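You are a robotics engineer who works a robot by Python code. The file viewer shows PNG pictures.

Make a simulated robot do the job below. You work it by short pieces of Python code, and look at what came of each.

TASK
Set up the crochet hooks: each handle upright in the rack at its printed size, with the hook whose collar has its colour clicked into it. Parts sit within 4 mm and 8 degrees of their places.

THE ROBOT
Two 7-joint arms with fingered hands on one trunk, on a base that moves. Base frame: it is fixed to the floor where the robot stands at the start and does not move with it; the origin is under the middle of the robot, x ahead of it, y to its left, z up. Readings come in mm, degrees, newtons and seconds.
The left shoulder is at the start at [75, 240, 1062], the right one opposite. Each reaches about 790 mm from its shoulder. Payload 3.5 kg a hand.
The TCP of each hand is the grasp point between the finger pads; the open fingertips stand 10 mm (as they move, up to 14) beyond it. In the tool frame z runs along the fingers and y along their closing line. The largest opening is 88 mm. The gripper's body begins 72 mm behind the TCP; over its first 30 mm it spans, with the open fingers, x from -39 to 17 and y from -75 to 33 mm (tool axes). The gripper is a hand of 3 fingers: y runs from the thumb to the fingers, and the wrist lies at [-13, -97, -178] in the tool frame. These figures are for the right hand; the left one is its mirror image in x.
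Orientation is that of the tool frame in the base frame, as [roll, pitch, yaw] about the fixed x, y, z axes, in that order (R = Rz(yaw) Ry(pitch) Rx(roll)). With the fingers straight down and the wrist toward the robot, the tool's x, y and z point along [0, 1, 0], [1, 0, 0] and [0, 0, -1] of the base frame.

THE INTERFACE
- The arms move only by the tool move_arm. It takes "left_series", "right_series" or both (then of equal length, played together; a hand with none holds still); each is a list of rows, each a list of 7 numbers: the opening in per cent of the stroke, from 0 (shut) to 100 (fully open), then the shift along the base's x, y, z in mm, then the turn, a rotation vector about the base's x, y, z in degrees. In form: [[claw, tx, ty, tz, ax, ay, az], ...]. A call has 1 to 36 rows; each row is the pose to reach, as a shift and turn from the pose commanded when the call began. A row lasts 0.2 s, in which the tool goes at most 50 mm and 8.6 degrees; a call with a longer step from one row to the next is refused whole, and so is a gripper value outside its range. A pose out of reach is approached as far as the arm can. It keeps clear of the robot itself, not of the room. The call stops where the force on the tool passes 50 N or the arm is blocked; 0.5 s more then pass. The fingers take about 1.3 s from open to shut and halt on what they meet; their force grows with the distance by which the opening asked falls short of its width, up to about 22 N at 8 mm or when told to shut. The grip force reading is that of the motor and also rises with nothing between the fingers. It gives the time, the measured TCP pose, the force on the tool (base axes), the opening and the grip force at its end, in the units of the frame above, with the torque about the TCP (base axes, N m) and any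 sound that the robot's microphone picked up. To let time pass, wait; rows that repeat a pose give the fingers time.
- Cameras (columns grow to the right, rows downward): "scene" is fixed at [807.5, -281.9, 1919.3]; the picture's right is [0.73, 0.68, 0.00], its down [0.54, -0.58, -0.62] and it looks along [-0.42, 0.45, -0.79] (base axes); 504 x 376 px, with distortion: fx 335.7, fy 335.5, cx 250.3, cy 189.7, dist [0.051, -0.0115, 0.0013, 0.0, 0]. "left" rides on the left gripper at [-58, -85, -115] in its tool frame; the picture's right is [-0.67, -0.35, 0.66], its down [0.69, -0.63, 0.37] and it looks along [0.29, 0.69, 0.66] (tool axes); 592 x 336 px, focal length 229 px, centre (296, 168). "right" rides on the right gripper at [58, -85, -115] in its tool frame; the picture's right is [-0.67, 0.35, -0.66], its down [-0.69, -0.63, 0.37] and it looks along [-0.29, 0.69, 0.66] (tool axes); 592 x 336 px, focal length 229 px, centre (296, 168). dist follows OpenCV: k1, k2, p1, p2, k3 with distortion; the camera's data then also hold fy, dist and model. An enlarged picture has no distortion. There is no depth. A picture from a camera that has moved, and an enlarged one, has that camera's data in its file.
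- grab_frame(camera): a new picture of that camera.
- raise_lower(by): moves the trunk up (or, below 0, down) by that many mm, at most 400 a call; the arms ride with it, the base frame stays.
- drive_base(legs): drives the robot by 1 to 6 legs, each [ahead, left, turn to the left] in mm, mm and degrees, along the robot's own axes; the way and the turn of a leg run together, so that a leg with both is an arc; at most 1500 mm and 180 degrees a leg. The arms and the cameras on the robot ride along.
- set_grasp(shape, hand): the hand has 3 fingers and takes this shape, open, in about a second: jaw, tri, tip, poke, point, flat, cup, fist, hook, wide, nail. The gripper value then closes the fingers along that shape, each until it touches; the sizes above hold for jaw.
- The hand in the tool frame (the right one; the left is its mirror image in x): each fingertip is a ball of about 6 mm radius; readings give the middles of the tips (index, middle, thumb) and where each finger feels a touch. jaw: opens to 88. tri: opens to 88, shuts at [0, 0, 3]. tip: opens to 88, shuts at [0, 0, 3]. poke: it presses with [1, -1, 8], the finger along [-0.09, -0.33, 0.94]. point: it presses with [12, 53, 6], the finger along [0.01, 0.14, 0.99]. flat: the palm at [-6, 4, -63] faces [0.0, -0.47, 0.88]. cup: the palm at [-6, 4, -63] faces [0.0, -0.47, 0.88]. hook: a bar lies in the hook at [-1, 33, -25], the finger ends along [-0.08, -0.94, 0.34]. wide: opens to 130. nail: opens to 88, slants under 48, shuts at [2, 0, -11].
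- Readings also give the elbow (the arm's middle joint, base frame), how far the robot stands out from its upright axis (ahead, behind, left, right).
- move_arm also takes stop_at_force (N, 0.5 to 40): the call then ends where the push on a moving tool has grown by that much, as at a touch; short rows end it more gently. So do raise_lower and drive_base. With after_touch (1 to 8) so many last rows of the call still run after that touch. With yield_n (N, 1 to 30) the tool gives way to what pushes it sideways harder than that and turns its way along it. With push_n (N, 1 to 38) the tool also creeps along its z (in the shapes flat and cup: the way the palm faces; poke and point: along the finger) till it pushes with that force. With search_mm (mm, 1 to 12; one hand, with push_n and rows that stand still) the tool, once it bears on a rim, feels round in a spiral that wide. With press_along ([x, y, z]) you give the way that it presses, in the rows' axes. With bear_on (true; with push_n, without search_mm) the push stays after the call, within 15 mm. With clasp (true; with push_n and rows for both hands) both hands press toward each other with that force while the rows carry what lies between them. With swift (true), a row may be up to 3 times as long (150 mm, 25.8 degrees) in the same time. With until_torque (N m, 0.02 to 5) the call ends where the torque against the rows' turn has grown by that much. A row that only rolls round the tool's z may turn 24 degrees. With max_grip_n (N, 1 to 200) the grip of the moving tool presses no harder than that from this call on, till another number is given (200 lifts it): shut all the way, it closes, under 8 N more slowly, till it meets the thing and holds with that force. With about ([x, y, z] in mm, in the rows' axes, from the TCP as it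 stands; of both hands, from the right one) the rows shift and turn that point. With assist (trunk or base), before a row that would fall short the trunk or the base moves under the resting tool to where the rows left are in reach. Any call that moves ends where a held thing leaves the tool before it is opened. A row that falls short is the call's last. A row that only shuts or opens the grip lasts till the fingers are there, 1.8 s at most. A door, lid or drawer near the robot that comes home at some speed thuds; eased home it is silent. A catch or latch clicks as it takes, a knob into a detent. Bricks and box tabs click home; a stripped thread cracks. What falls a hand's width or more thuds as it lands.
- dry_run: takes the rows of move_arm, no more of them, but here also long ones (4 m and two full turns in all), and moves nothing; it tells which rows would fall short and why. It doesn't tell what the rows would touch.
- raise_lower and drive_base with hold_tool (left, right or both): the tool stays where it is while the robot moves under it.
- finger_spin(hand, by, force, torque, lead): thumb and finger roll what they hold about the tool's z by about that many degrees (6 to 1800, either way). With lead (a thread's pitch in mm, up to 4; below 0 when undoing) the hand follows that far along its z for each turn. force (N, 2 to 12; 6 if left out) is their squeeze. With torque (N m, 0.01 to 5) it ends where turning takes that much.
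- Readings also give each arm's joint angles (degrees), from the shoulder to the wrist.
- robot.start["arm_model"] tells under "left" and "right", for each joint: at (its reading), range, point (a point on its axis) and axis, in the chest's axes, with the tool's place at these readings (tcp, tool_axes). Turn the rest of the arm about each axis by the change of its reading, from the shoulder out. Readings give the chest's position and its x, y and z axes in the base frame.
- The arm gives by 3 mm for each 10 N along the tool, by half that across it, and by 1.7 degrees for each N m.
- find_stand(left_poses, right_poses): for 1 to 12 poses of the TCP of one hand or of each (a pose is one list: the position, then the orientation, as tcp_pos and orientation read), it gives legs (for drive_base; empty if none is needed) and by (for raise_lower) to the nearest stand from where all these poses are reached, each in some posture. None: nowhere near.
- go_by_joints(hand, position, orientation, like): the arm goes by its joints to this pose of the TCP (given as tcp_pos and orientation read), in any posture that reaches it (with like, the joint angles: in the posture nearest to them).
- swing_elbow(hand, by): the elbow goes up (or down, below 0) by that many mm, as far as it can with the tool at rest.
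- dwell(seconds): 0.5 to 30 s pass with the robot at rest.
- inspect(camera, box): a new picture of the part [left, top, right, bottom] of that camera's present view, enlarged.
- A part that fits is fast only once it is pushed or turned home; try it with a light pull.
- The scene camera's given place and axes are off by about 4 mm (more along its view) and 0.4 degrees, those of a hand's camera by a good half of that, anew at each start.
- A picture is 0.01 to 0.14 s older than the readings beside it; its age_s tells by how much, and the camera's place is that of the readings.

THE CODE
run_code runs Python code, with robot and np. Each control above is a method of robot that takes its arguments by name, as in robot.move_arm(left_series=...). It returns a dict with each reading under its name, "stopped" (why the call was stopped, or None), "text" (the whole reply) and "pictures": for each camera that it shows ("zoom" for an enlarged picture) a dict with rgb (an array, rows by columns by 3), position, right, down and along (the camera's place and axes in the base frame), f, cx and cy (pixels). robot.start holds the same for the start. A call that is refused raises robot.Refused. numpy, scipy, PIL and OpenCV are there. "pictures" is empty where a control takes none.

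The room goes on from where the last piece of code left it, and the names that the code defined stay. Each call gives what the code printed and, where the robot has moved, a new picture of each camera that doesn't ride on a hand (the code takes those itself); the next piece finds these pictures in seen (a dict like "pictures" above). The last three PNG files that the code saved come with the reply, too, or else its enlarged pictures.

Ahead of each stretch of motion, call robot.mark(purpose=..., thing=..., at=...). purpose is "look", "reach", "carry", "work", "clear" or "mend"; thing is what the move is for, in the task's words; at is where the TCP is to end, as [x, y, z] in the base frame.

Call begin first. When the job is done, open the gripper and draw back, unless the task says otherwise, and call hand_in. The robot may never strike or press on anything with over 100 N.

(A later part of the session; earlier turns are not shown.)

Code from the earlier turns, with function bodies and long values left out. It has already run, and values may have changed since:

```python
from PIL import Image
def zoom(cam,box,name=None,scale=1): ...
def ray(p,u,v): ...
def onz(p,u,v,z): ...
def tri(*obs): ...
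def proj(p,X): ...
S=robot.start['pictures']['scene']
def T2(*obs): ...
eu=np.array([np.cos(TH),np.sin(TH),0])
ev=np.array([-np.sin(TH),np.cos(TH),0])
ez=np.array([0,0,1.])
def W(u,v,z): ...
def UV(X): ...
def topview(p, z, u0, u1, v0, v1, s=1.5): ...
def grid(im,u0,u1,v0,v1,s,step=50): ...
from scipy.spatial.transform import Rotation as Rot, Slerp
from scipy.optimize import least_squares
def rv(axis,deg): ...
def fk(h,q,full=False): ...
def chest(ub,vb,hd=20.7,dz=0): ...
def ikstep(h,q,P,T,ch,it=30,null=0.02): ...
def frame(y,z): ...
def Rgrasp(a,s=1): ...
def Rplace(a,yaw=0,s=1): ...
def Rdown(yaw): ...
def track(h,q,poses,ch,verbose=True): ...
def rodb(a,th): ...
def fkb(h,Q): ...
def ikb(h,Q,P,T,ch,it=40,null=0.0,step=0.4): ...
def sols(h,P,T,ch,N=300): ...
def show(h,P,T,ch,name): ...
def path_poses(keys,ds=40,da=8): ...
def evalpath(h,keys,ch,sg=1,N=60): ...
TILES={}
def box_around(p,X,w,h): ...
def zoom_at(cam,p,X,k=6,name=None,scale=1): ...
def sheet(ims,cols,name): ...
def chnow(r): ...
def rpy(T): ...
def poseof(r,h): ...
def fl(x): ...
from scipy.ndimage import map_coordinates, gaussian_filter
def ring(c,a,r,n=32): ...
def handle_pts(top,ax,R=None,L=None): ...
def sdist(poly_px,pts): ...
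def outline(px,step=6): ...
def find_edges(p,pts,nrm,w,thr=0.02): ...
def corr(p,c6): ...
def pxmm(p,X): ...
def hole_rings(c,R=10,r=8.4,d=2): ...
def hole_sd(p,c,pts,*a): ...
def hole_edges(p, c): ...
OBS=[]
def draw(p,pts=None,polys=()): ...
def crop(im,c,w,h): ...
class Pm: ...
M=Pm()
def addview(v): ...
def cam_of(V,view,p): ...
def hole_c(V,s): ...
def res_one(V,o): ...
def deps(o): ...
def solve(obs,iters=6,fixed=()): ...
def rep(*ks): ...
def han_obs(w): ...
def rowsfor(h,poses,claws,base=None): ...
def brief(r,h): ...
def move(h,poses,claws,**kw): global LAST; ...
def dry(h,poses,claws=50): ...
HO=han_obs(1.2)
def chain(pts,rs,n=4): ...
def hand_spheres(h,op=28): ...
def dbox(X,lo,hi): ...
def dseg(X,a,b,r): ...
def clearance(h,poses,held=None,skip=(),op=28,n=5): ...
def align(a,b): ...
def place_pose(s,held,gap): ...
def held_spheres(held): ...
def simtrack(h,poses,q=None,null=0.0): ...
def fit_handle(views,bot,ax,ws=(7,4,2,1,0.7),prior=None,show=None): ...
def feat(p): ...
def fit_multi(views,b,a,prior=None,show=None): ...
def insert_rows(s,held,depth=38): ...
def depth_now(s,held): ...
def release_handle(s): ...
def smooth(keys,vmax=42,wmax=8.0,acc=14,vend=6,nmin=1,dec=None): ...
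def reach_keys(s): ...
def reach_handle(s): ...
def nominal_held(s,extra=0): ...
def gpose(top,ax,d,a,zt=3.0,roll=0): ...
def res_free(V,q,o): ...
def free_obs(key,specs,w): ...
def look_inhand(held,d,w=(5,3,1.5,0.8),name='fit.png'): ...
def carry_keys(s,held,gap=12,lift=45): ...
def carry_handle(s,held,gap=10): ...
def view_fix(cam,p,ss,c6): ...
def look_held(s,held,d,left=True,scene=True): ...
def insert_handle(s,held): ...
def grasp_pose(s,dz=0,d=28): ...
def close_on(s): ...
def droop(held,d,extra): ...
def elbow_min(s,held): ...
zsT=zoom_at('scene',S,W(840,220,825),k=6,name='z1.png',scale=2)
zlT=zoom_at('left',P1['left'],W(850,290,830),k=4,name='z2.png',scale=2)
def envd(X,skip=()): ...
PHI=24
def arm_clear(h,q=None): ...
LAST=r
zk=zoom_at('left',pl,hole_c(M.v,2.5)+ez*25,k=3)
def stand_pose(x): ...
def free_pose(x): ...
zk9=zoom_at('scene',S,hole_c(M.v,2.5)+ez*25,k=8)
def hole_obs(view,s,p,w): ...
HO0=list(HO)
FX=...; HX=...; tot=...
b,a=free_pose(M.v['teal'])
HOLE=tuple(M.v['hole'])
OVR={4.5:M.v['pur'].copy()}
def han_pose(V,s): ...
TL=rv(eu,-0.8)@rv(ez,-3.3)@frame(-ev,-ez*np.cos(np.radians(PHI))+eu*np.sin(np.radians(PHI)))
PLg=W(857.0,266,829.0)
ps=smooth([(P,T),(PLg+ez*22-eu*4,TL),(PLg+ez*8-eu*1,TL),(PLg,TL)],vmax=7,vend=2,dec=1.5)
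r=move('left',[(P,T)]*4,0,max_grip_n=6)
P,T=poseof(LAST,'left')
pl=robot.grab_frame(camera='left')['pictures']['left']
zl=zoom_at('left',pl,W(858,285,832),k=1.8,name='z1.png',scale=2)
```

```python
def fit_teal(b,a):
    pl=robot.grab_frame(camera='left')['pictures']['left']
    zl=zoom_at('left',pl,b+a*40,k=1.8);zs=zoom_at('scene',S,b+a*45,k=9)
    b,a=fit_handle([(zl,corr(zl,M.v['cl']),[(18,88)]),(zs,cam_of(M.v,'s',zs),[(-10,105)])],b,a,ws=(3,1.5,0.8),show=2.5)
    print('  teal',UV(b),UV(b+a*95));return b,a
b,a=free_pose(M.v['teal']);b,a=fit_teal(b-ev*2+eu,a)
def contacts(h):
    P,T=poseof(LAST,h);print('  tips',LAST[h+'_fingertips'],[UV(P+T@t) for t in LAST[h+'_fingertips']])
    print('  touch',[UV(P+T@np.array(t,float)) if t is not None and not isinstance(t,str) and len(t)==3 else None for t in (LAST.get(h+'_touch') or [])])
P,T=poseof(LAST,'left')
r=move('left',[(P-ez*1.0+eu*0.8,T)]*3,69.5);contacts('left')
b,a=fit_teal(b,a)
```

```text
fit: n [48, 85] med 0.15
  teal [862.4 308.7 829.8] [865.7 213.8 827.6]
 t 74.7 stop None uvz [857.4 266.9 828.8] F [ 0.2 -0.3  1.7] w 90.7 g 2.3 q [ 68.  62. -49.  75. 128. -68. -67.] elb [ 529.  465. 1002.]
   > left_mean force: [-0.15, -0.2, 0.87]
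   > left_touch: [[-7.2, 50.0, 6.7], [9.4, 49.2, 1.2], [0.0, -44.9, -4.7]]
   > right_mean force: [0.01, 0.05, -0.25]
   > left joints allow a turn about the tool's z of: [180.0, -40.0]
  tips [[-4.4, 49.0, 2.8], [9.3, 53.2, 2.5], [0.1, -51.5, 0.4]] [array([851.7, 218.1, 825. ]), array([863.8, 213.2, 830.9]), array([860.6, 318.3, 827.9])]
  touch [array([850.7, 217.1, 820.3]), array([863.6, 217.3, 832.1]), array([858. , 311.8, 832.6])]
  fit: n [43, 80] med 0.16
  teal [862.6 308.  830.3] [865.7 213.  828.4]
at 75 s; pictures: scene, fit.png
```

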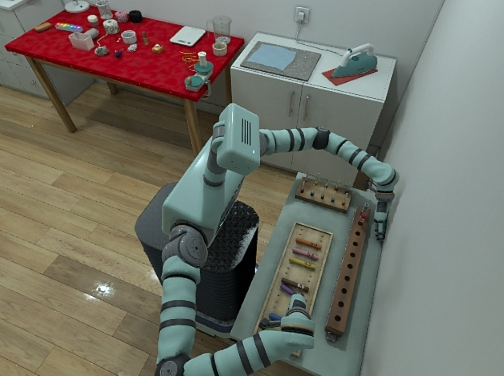

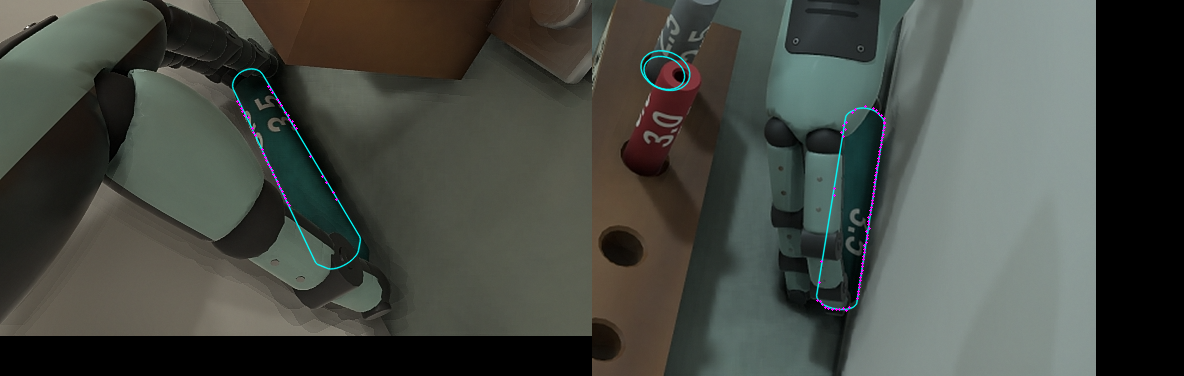

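```python
P,T=poseof(LAST,'left');tips=np.array(LAST['left_fingertips'])
m_,t_=P+T@tips[1],P+T@tips[2];axp=(t_-m_)/np.linalg.norm(t_-m_);c0=(m_+t_)/2
def dragpose(f):
    R=rv(axp,14*f**1.3);return c0-eu*27*f+ez*0.4*min(1,3*f)+R@(P-c0),R@T
print(UV(dragpose(1)[1][:,2]))
ps=[(P,T)]+[dragpose(f) for f in (0.06,0.16,0.3,0.46,0.62,0.77,0.9,0.97,1.0)]
print(clearance('left',ps,op=95,n=8,skip=('table',)),dry('left',ps,68))
r=move('left',ps,68,stop_at_force=6);contacts('left')
pl=robot.grab_frame(camera='left')['pictures']['left']
zl=zoom_at('left',pl,W(836,280,830),k=1.8,name='z1.png',scale=2)
zs=zoom_at('scene',S,W(836,250,840),k=9,name='z2.png',scale=1.6)
```

```text
[ 0.2 -0.  -1. ]
[('middle', 'wall', 0, 0), ('thumb', 'wall', 3, 0), ('index', 'rack', 5, 9), ('wrist', 'wall', 5, 9), ('index', 'wall', 13, 0), ('palm', 'wall', 18, 9), ('palm', 'rack2.5', 18, 6), ('palm', 'rack', 23, 4)] every row is in reach
left fingertips at the last pose, as now bent (base frame): [[693.0, 494.0, 828.0], [708.0, 495.0, 830.0], [668.0, 592.0, 826.0]]
 t 76.8 stop stopped in row 9 (left hand): the held thing left the tool; the commanded pose is now the measured one uvz [837.1 266.7 828.7] F [-0.  -0.1 -0.6] w 85.3 g 0.1 q [ 71.  62. -51.  73. 134. -77. -60.] elb [ 534.  462. 1011.]
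   > left joints allow a turn about the tool's z of: [180.0, -50.0]
   > stopped in row 9 (left hand): the held thing left the tool; the commanded pose is now the measured one
  tips [[-5.3, 49.5, 3.0], [10.2, 50.2, 2.9], [0.2, -50.3, 1.4]] [array([830. , 217.4, 825.7]), array([844.9, 216. , 829.8]), array([840.5, 316.9, 826.1])]
  touch []
at 77 s; pictures: scene, z1.png, z2.png
```

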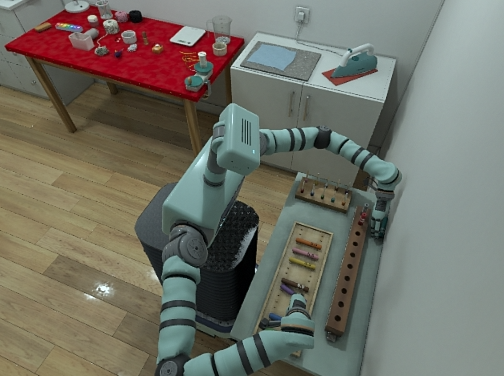

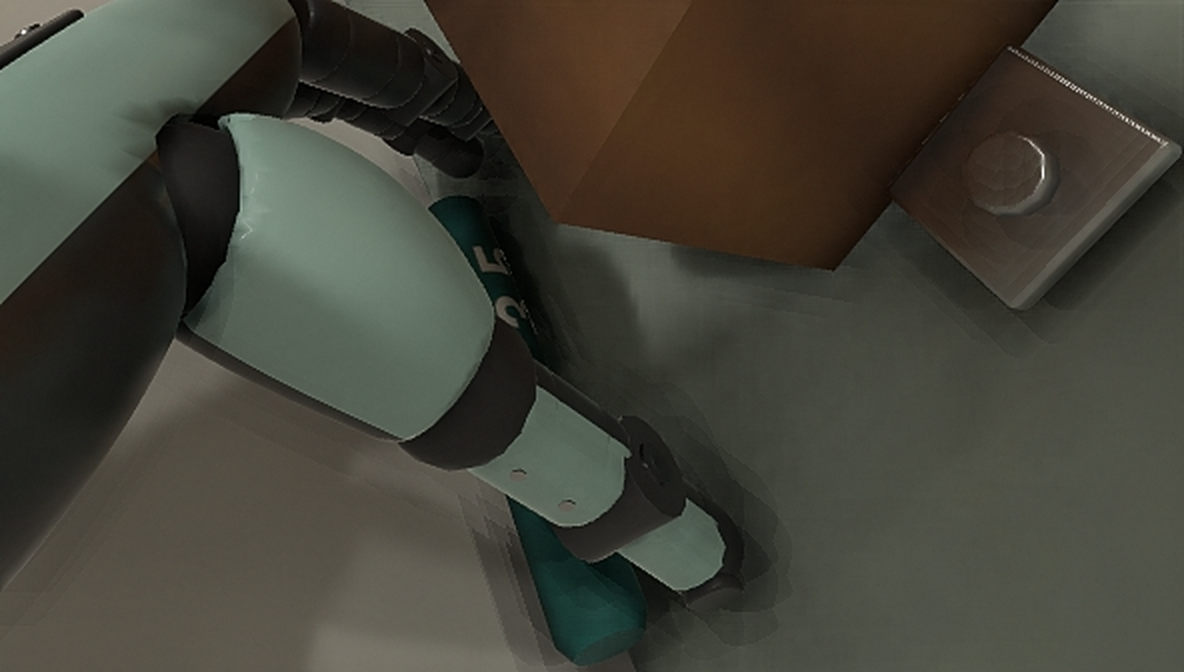

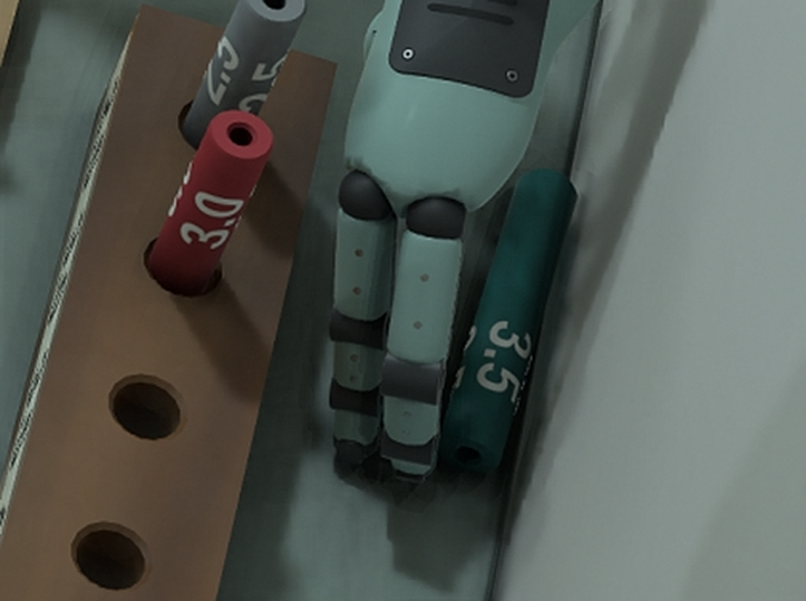

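```python
ql=corr(zl,M.v['cl']);qs=cam_of(M.v,'s',zs)
b,e=tri((ql,608/2,640/2),(qs,548/1.6,192/1.6));t,e2=tri((ql,455/2,208/2),(qs,468/1.6,452/1.6));print(UV(b),e,UV(t),e2)
b=onz(qs,548/1.6,192/1.6,827.4);t=onz(qs,468/1.6,452/1.6,827.4);print(UV(b),UV(t))
addview('l3');M.add('teal2',[*UV(b),np.degrees(np.arctan2((t-b)@ev,(t-b)@eu)),0],[5,5,0.4,5,0.2])
for w in (3,1.5,0.8):
    FX=free_obs('teal2',[('s',zs,[(-10,105)]),('l3',zl,[(-10,18),(62,105)])],w);tot=solve(FX,4,[k for k in M.v if k not in('teal2','vl3')])
rep('teal2','vl3');b,a=free_pose(M.v['teal2']);print(UV(b),UV(b+a*95))
zs2=zoom_at('scene',S,W(850,330,900),k=4,name='z2.png',scale=2)
pr=robot.grab_frame(camera='right')['pictures']['right']
sheet([draw(zl,None,[proj(cam_of(M.v,'l3',zl),handle_pts(b+a*95,a))]),draw(zs,None,[proj(qs,handle_pts(b+a*95,a))])],2,'fit.png')
zw=zoom('left',[330,250,430,336]);Image.fromarray(np.clip(zw['rgb']*2.0,0,255).astype(np.uint8)).resize((1184,672)).save('z1.png')
```

```text
[866.9 316.4 824.9] [0.5, 0.5] [857.6 222.7 827.3] [1.4, 1.4]
[866.  313.9 827.4] [858.9 223.5 827.4]
teal2 [865.38 316.66 827.53 -93.92   0.05] +- [0.2  0.41 0.33 0.2  0.18]
vl3 [-0.12  0.39 -0.21 -0.04  0.    0.02] +- [0.34 0.41 0.46 0.09 0.09 0.1 ]
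[865.4 316.7 827.5] [858.9 221.9 827.6]
at 77 s; pictures: z2.png, fit.png, z1.png
```

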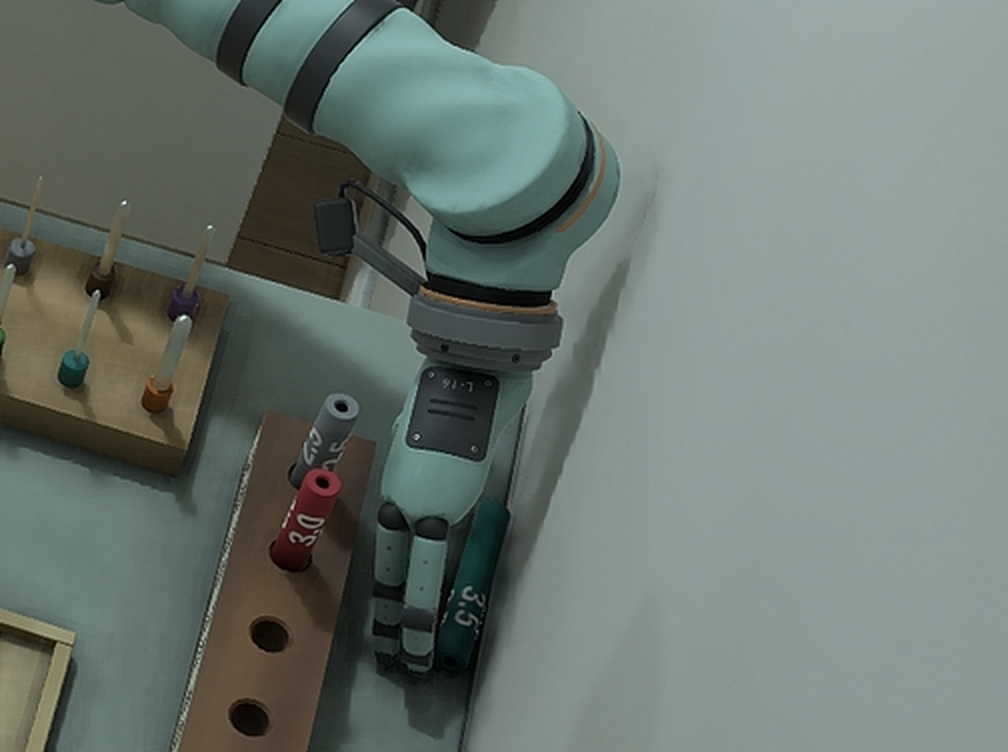

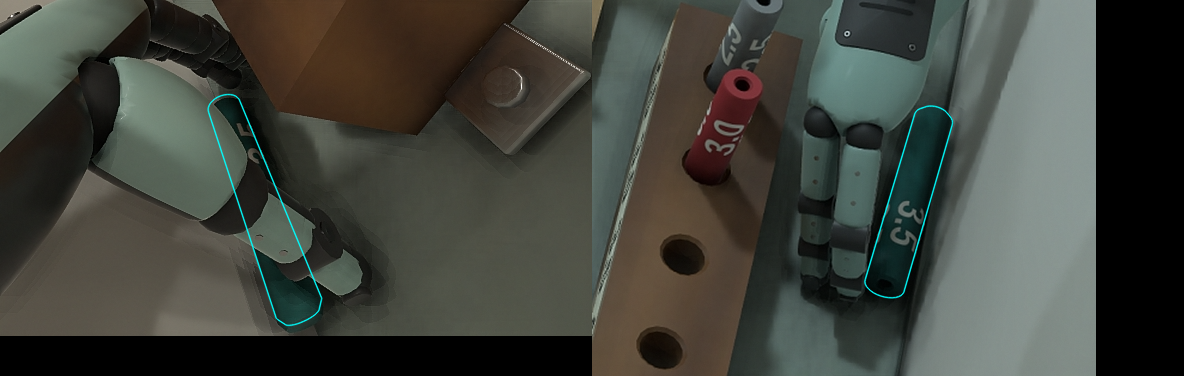

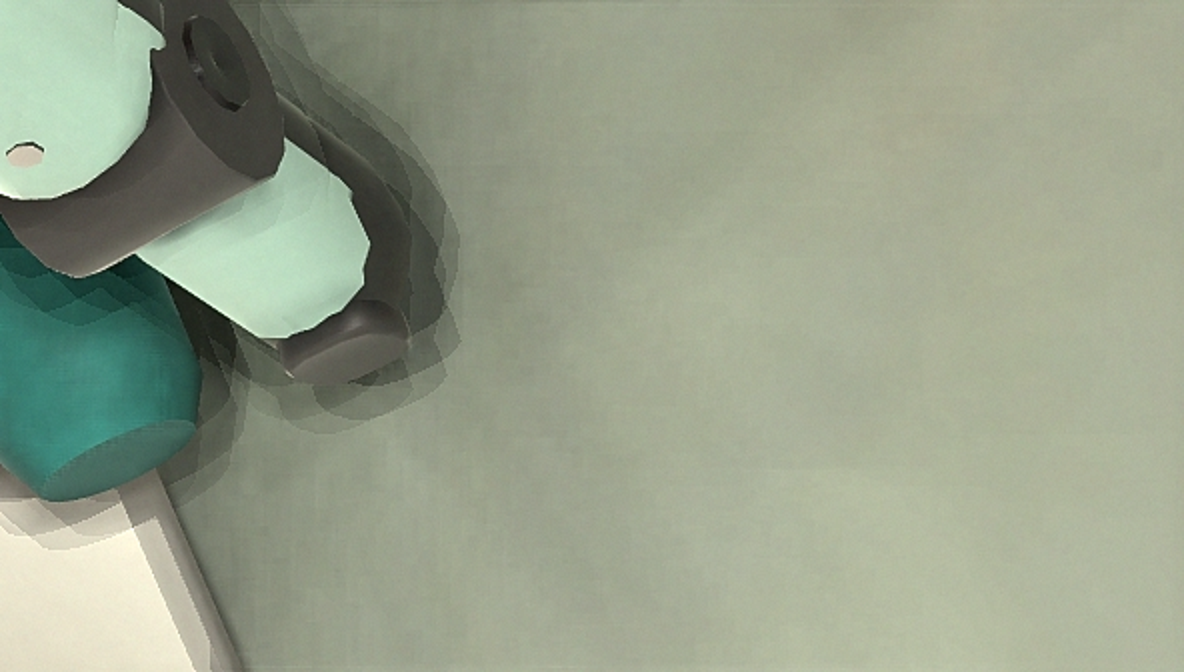

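```python
_envd=envd
def envd(X,skip=()):
    D=_envd(X,skip)
    if 'wall' in D: D['wall']=873.3-X[:,0]
    return D
tipsC=np.array([[-5,53,2.3],[9.4,53.3,2.3],[0.2,-53,0]])
def endpose(phi,fm,th,zi):
    def mk(x): return W(*x[:3]),rv(eu,x[3])@rv(ez,x[4])@frame(-ev,-ez*np.cos(np.radians(phi))+eu*np.sin(np.radians(phi)))
    def f(x):
        P,T=mk(x);t=np.array([UV(P+T@k) for k in tipsC]);m=(t[0]+t[1])/2
        return [m[0]-fm[0],t[2,0]-th[0],(m[1]+t[2,1])/2-(fm[1]+th[1])/2,t[0,2]-zi,t[2,2]-th[2]]
    return mk(least_squares(f,[860,269,828,0,-4]).x)
PLg,TL=endpose(21,(858.2,215.6),(864.6,323.3,827.2),826.3)
print(UV(PLg),[UV(PLg+TL@k) for k in tipsC])
P,T=poseof(LAST,'left');sl=Slerp([0,1],Rot.from_matrix([T,TL]))
P1_=P+ev*2.5+ez*1
ps=[(P1_,T)]+smooth([(P1_,T),((P1_+PLg)/2+ez*2,sl(0.55).as_matrix()),(PLg,TL)],vmax=6,wmax=3,vend=2,dec=1.5)
print(clearance('left',ps,op=106,n=8,skip=('table',)),dry('left',ps,82))
r=move('left',ps[:1],82)
r=move('left',ps[1:],82,stop_at_force=3);contacts('left')
pl=robot.grab_frame(camera='left')['pictures']['left']
zl=zoom_at('left',pl,W(860,285,830),k=1.8,name='z1.png',scale=2)
zs=zoom_at('scene',S,W(850,250,840),k=9,name='z2.png',scale=1.6)
```

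```text
[859.9 269.7 828.7] [array([851.5, 217.1, 826.3]), array([864.9, 215.8, 831.5]), array([864.6, 322.4, 827.2])]
[('thumb', 'wall', 1, 5), ('middle', 'wall', 3, 5), ('wrist', 'wall', 4, 5), ('index', 'rack', 8, 0), ('palm', 'wall', 11, 5), ('index', 'wall', 16, 5), ('palm', 'rack2.5', 18, 0), ('palm', 'rack', 23, 0)] every row is in reach
left fingertips at the last pose, as now bent (base frame): [[719.0, 508.0, 825.0], [733.0, 511.0, 831.0], [696.0, 604.0, 826.0]]
 t 77.5 stop None uvz [838.7 269.  830.4] F [-0.4 -0.4 -0.4] w 102.2 g 0.1 q [ 71.  62. -51.  73. 135. -77. -60.] elb [ 534.  462. 1011.]
   > left joints allow a turn about the tool's z of: [180.0, -50.0]
 t 79.0 stop None uvz [858.5 269.3 826.8] F [-0.1 -0.2  0.4] w 101.7 g 0.0 q [ 70.  60. -48.  70. 132. -74. -68.] elb [ 538.  457. 1002.]
   > left joints allow a turn about the tool's z of: [180.0, -40.0]
  tips [[-6.1, 58.2, -2.4], [9.8, 59.0, -1.9], [-0.1, -59.3, -3.5]] [array([846.8, 212. , 828.7]), array([861.8, 210. , 833.9]), array([862.4, 328.6, 828.2])]
  touch []
at 79 s; pictures: scene, z1.png, z2.png
```

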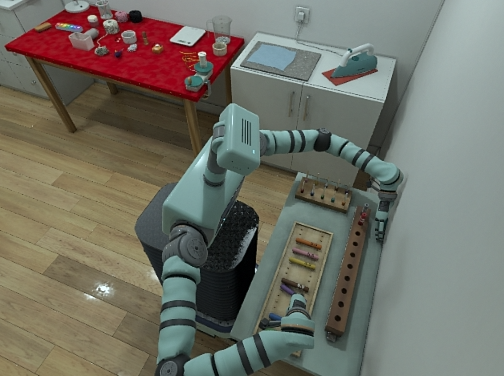

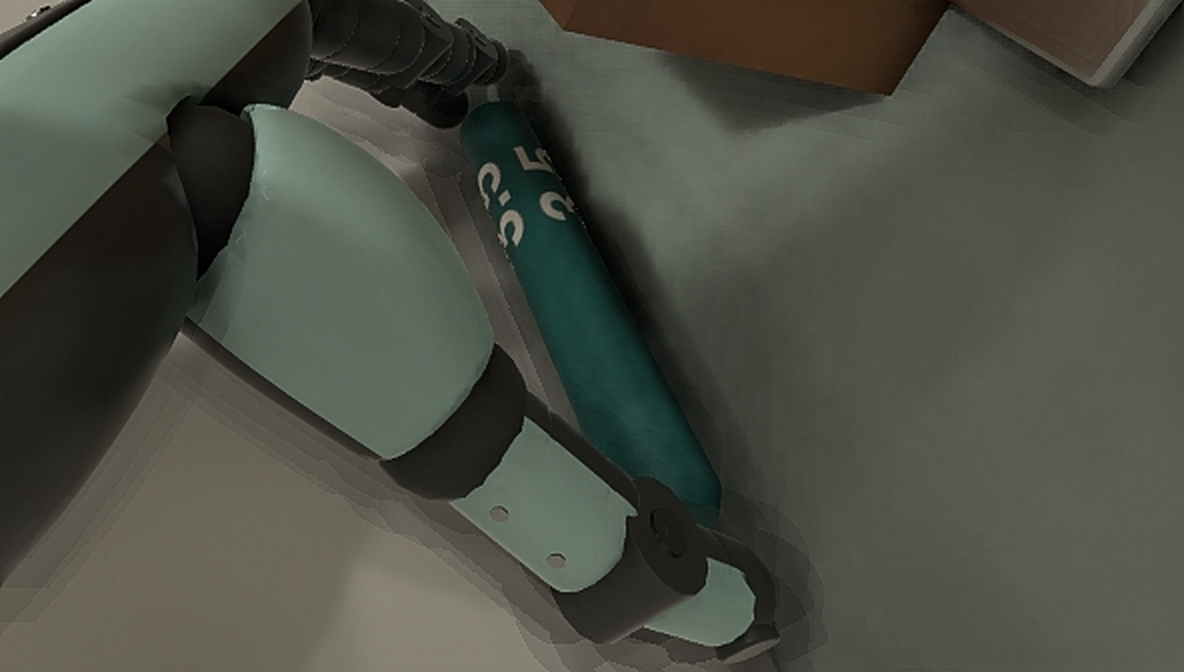

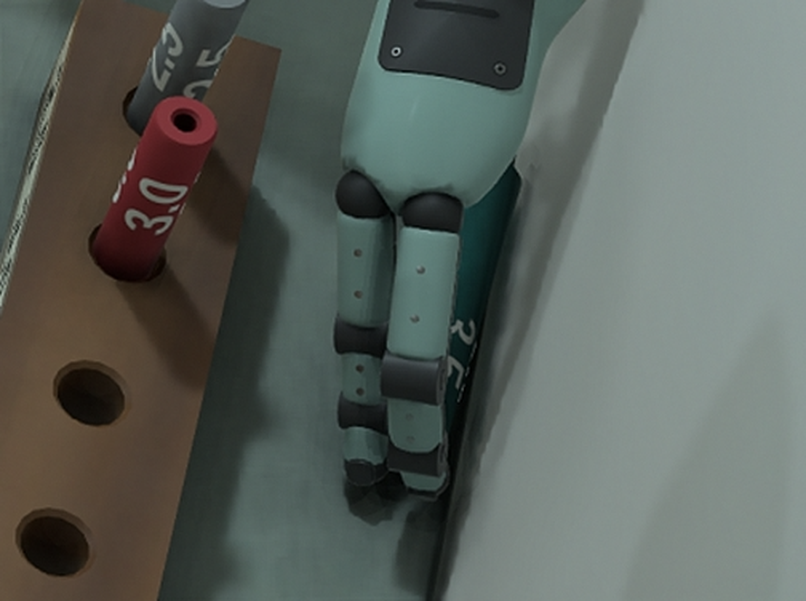

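```python
P,T=poseof(LAST,'left');P2=P+eu*1.2+ez*0.9
r=move('left',[(P2,T)]*5,[79,71,71,71,71],max_grip_n=6);contacts('left')
pl=robot.grab_frame(camera='left')['pictures']['left']
zl=zoom_at('left',pl,W(860,285,830),k=1.8,name='z1.png',scale=2)
zs=zoom_at('scene',S,W(850,250,840),k=9,name='z2.png',scale=1.6)
```

```text
t 80.5 stop None uvz [859.  268.1 828.6] F [-0.5 -0.2  0.6] w 92.6 g 0.1 q [ 70.  59. -48.  69. 132. -75. -67.] elb [ 537.  458. 1001.]
   > left_mean force: [0.35, -0.03, 0.02]
   > left_touch: [-, [8.9, 48.4, 1.6], [-0.5, -46.2, -4.5]]
   > right_mean force: [-0.2, 0.11, -0.02]
   > left joints allow a turn about the tool's z of: [180.0, -40.0]
  tips [[-4.3, 51.3, 0.8], [8.9, 52.9, 1.8], [0.2, -53.9, 0.2]] [array([850.8, 217.2, 827.8]), array([863.3, 214.7, 831.6]), array([864. , 321.7, 826.9])]
  touch [None, array([863.6, 219.1, 831.7]), array([861. , 314.4, 831.3])]
at 81 s; pictures: scene, z1.png, z2.png
```

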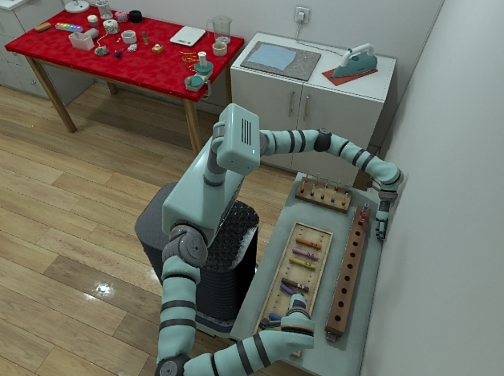

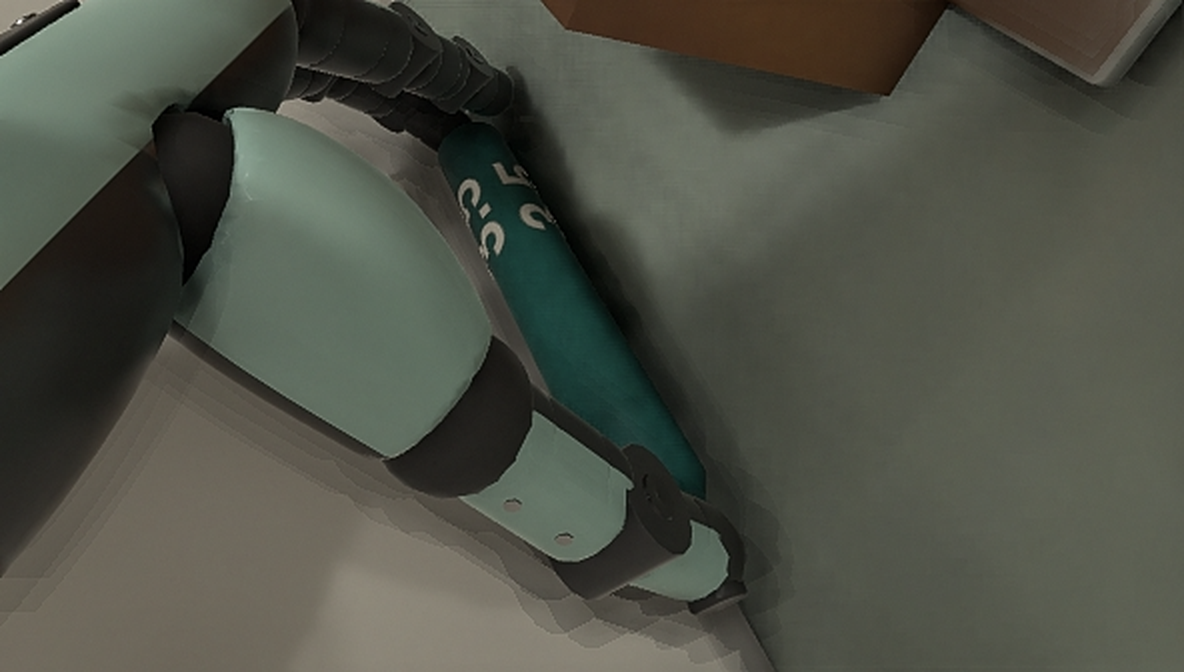

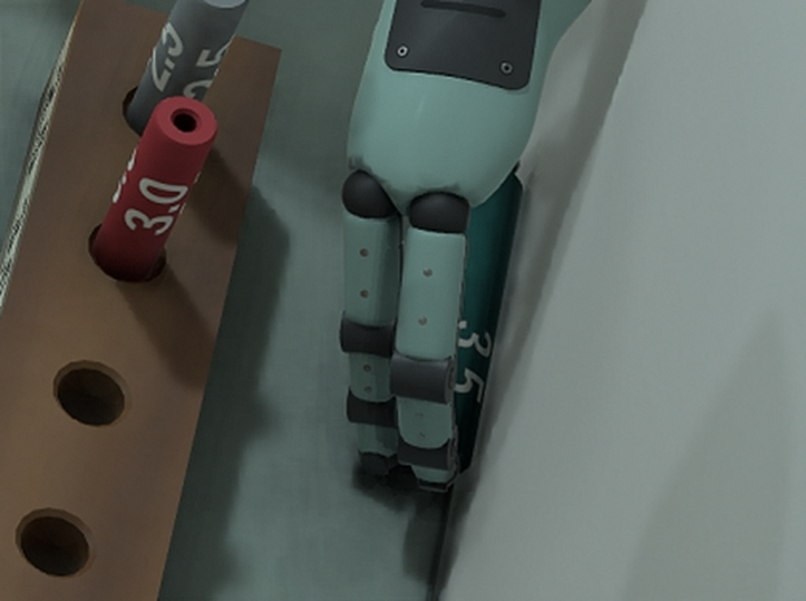

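```python
P,T=poseof(LAST,'left');tips=np.array(LAST['left_fingertips'])
m_,t_=P+T@tips[1],P+T@tips[2]
m2=m_-ez*1.5+eu*0.4;t2=t_+ez*2.5+eu*1.6
R=align((t_-m_)/np.linalg.norm(t_-m_),(t2-m2)/np.linalg.norm(t2-m2));P2=m2+R@(P-m_);T2=R@T
print(clearance('left',[(P2,T2)],op=95,n=6,skip=('table',)))
r=move('left',[(P2,T2)]*2,[75,75],stop_at_force=4);contacts('left')
P,T=poseof(LAST,'left')
r=move('left',[(P,T)]*4,68.5);contacts('left')
pl=robot.grab_frame(camera='left')['pictures']['left']
zl=zoom_at('left',pl,W(860,285,830),k=1.8,name='z1.png',scale=2)
zs=zoom_at('scene',S,W(850,250,840),k=9,name='z2.png',scale=1.6)
```

```text
[('thumb', 'wall', 1, 0), ('wrist', 'wall', 2, 0), ('middle', 'wall', 3, 0), ('palm', 'wall', 10, 0), ('index', 'wall', 16, 0), ('index', 'rack', 24, 0)]
 t 81.3 stop None uvz [861.5 270.2 829.1] F [ 0.1  0.1 -0.8] w 96.1 g 0.0 q [ 71.  60. -49.  70. 131. -75. -67.] elb [ 541.  458. 1008.]
   > left joints allow a turn about the tool's z of: [180.0, -40.0]
  tips [[-5.3, 53.9, -1.0], [8.6, 54.8, -0.2], [0.5, -56.7, -0.9]] [array([851.1, 217.1, 827.6]), array([864.2, 214.9, 831.9]), array([867.1, 326.6, 830.7])]
  touch []
 t 83.0 stop None uvz [861.5 269.7 829.3] F [ 0.  -1.3  1.8] w 84.0 g 0.8 q [ 71.  59. -49.  70. 130. -75. -66.] elb [ 541.  455. 1005.]
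   > left_mean force: [-0.28, -0.18, 1.3]
   > left_touch: [-, [9.8, 51.2, -0.4], [0.3, -43.4, -3.1]]
   > right_mean force: [-0.17, 0.21, 0.09]
   > left joints allow a turn about the tool's z of: [180.0, -40.0]
  tips [[-5.3, 47.9, 1.9], [9.1, 54.5, 1.7], [0.4, -51.0, 0.2]] [array([852.9, 222.4, 825.1]), array([865.5, 214.5, 830.4]), array([866.7, 320.4, 829.8])]
  touch [None, array([865.7, 217.8, 832.6]), array([864.7, 312.9, 832.8])]
at 83 s; pictures: scene, z1.png, z2.png
```

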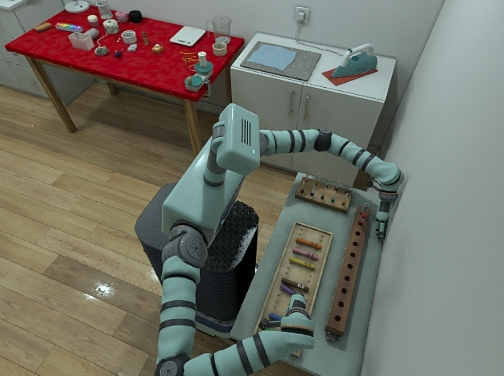

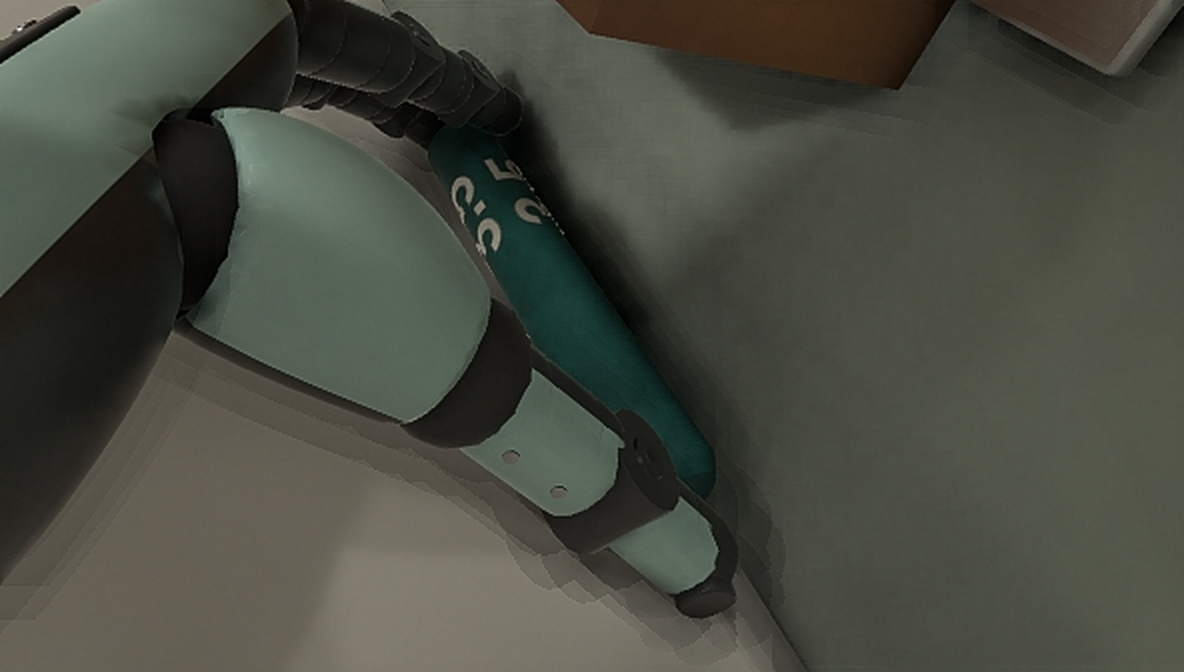

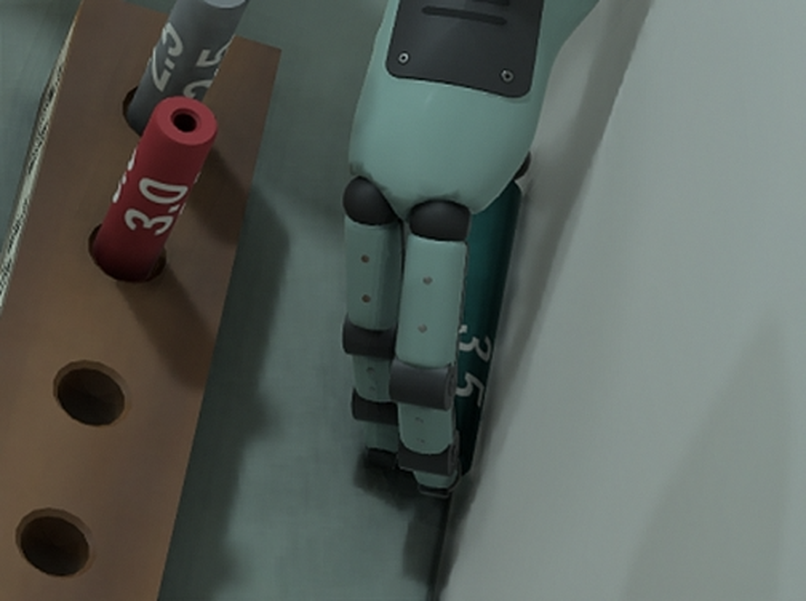

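```python
P,T=poseof(LAST,'left')
ps=[(P-eu*d+ez*min(0.6,d*0.2),T) for d in (1,3,6,9,12,14.5,16)]
print(clearance('left',ps,op=95,n=4,skip=('table','wall')))
r=move('left',ps,68.5,stop_at_force=6);contacts('left')
pl=robot.grab_frame(camera='left')['pictures']['left']
zl=zoom_at('left',pl,W(848,285,830),k=1.8,name='z1.png',scale=2)
zs=zoom_at('scene',S,W(850,250,840),k=9,name='z2.png',scale=1.6)
```

```text
[('index', 'rack', 9, 6), ('palm', 'rack2.5', 17, 6), ('palm', 'rack', 21, 6), ('index', 'rack2.5', 26, 6)]
 t 85.1 stop None uvz [844.4 270.8 831. ] F [-0.7 -0.3  1.1] w 88.9 g 0.5 q [ 69.  62. -49.  76. 130. -73. -65.] elb [ 526.  465. 1007.]
   > left_touch: [-, [9.1, 51.0, -0.5], [-0.4, -44.3, -4.0]]
   > left joints allow a turn about the tool's z of: [180.0, -40.0]
  tips [[-4.6, 50.5, 2.1], [9.1, 54.5, 1.7], [0.2, -51.2, 1.0]] [array([836.1, 220.9, 826.9]), array([848.3, 215.7, 832.2]), array([849.9, 321.7, 830.6])]
  touch [None, array([847.8, 219.2, 834.3]), array([846.8, 315. , 835. ])]
at 85 s; pictures: scene, z1.png, z2.png
```

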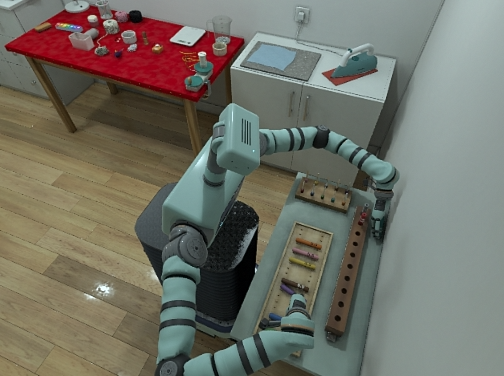

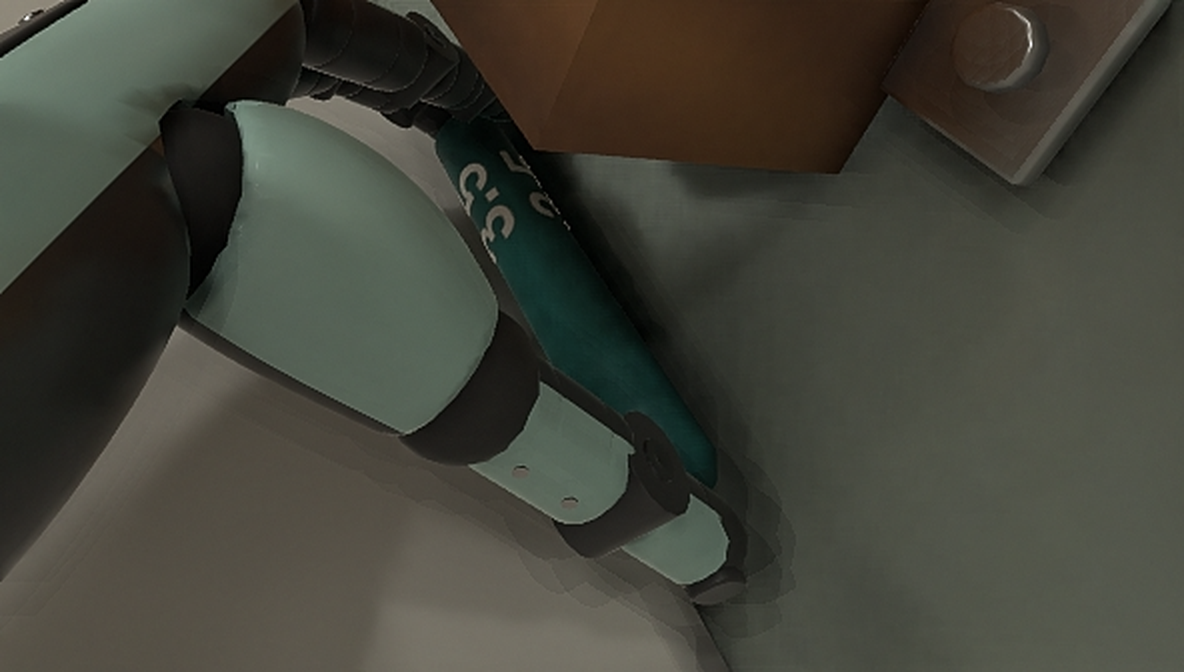

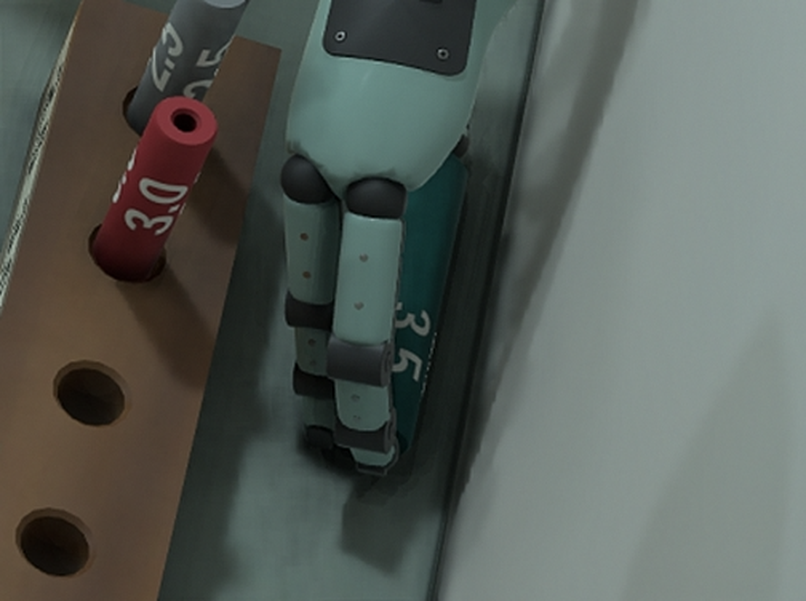

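```python
def refit_teal(view,zl,zs,init,rl,rs,zfree=0.4):
    addview(view);M.add('teal2',init,[5,5,zfree,5,0.2 if zfree<1 else 3])
    for w in (3,1.5,0.8):
        FX=free_obs('teal2',[('s',zs,rs),(view,zl,rl)],w);tot=solve(FX,4,[k for k in M.v if k not in('teal2','v'+view)])
    rep('teal2');b,a=free_pose(M.v['teal2']);print(UV(b),UV(b+a*95),tot.round(2))
    g=lambda p:dict(p,rgb=np.clip(p['rgb']*1.8,0,255))
    sheet([draw(g(zl),FX[-1][4],[proj(cam_of(M.v,view,zl),handle_pts(b+a*95,a))]),draw(g(zs),FX[0][4],[proj(cam_of(M.v,'s',zs),handle_pts(b+a*95,a))])],2,'fit.png')
    Image.open('fit.png').resize((1776,564),Image.LANCZOS).save('fit.png');return b,a
b,a=refit_teal('l4',zl,zs,[849.5,314.5,827.5,-90.5,0],[(-10,105)],[(-10,105)])
```

```text
teal2 [852.54 313.95 827.24 -92.77  -0.07] +- [0.19 0.37 0.32 0.21 0.17]
[852.5 314.  827.2] [848.  219.1 827.1] [0.6 0.6]
at 85 s; pictures: fit.png
```

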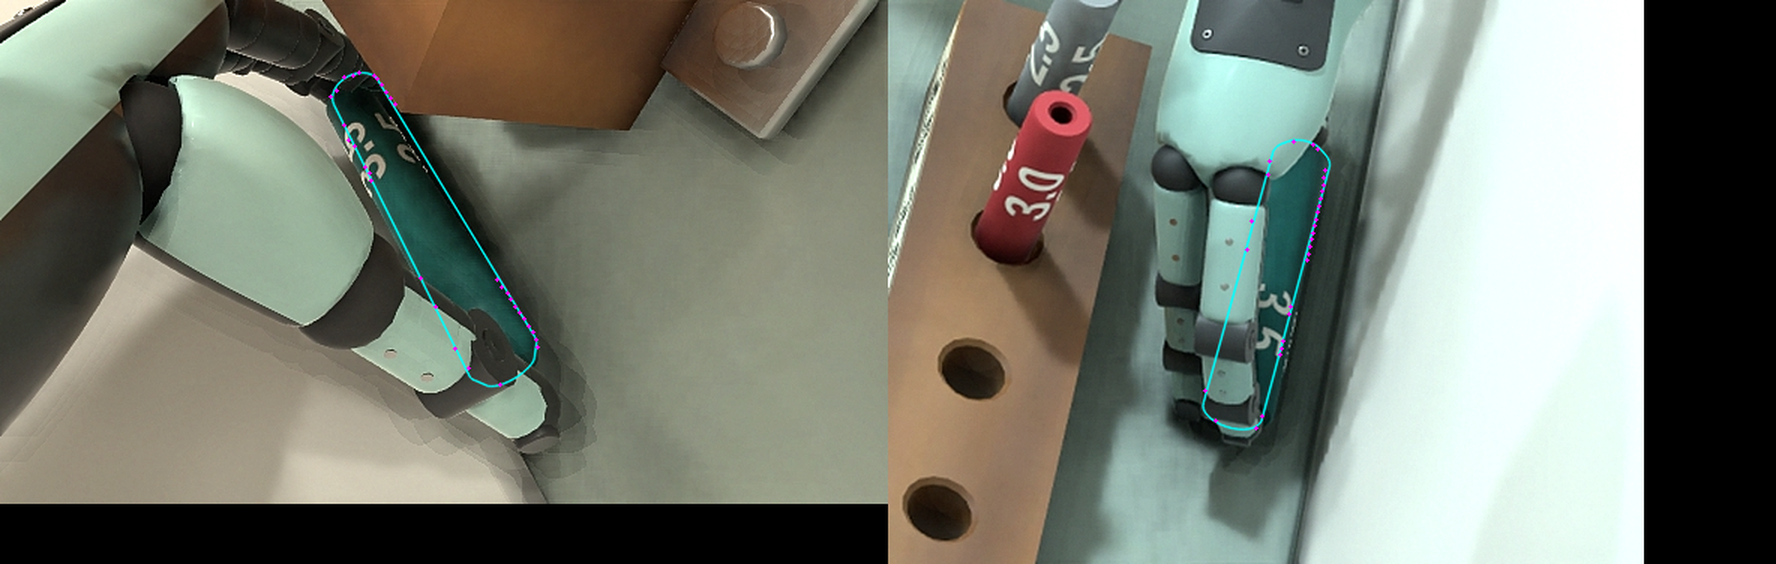

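```python
def tealmask(p):
    im=gaussian_filter(p['rgb'].astype(float),(0.8,0.8,0))+2
    return (im[...,1]+im[...,2])/2/im[...,0]
def show_top(p,q,z,u0,u1,v0,v1,s,gain=2.2):
    im=np.clip(topview(dict(q,rgb=p['rgb']),z,u0,u1,v0,v1,s)*gain,0,255).astype(np.uint8);return grid(im,u0,u1,v0,v1,s,10)
a1=show_top(zs,cam_of(M.v,'s',zs),827.5,825,880,200,335,8);a2=show_top(zl,corr(zl,M.v['cl']),827.5,825,880,200,335,8)
sheet([a1,a2],1,'z1.png')
```

```text
at 85 s; pictures: z1.png
```

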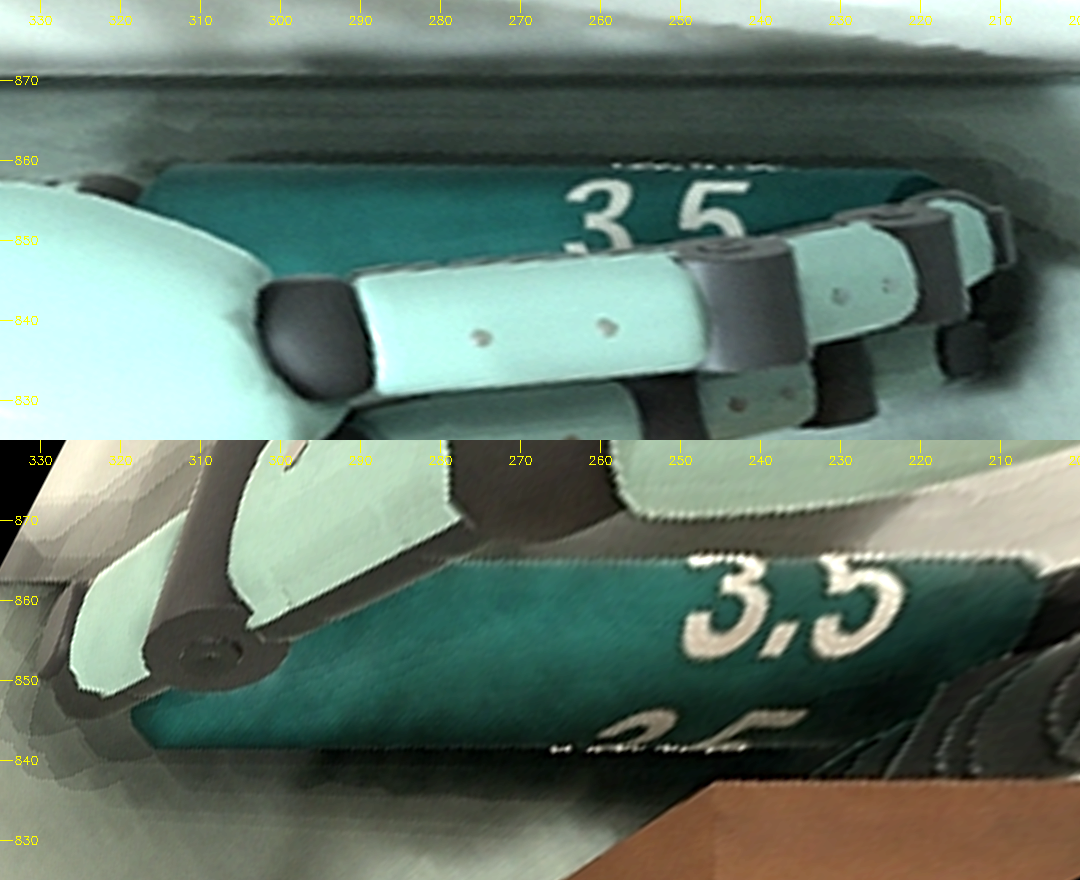

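```python
PLg,TL=endpose(14,(851.0,214.5),(851.3,321.5,828.3),826.0)
print(UV(PLg),[UV(PLg+TL@k) for k in tipsC],clearance('left',[(PLg,TL)],op=100,n=5,skip=('table',)))
P,T=poseof(LAST,'left')
ps=[(P,T)]+smooth([(P,T),(PLg,TL)],vmax=5,wmax=3,nmin=3)
r=move('left',ps,79.5,stop_at_force=4);contacts('left')
def both_top(uc=850):
    global zl,zs
    pl=robot.grab_frame(camera='left')['pictures']['left']
    zl=zoom_at('left',pl,W(uc,285,830),k=1.8);zs=zoom_at('scene',S,W(uc,255,840),k=9)
    a1=show_top(zs,cam_of(M.v,'s',zs),827.5,uc-25,uc+30,200,335,8);a2=show_top(zl,corr(zl,M.v['cl']),827.5,uc-25,uc+30,200,335,8)
    sheet([a1,a2],1,'z1.png')
both_top()
```

```text
[849.7 268.1 828.8] [array([844. , 215.2, 826. ]), array([858. , 214.6, 829.5]), array([851.3, 321.1, 828.3])] [('wrist', 'wall', 2, 0), ('middle', 'wall', 9, 0), ('palm', 'wall', 11, 0), ('thumb', 'wall', 15, 0), ('index', 'rack', 22, 0)]
 t 87.1 stop None uvz [849.7 266.8 828.5] F [-0.3  0.2 -0.4] w 104.2 g 0.1 q [ 73.  59. -51.  68. 134. -79. -58.] elb [ 542.  449. 1014.]
   > left joints allow a turn about the tool's z of: [180.0, -50.0]
  tips [[-4.7, 56.8, -1.9], [8.7, 58.1, -1.5], [-1.0, -57.8, -3.0]] [array([842.9, 210.2, 829.8]), array([856. , 208.5, 832.6]), array([849.7, 324.6, 830.6])]
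  touch []
at 87 s; pictures: scene, z1.png
```

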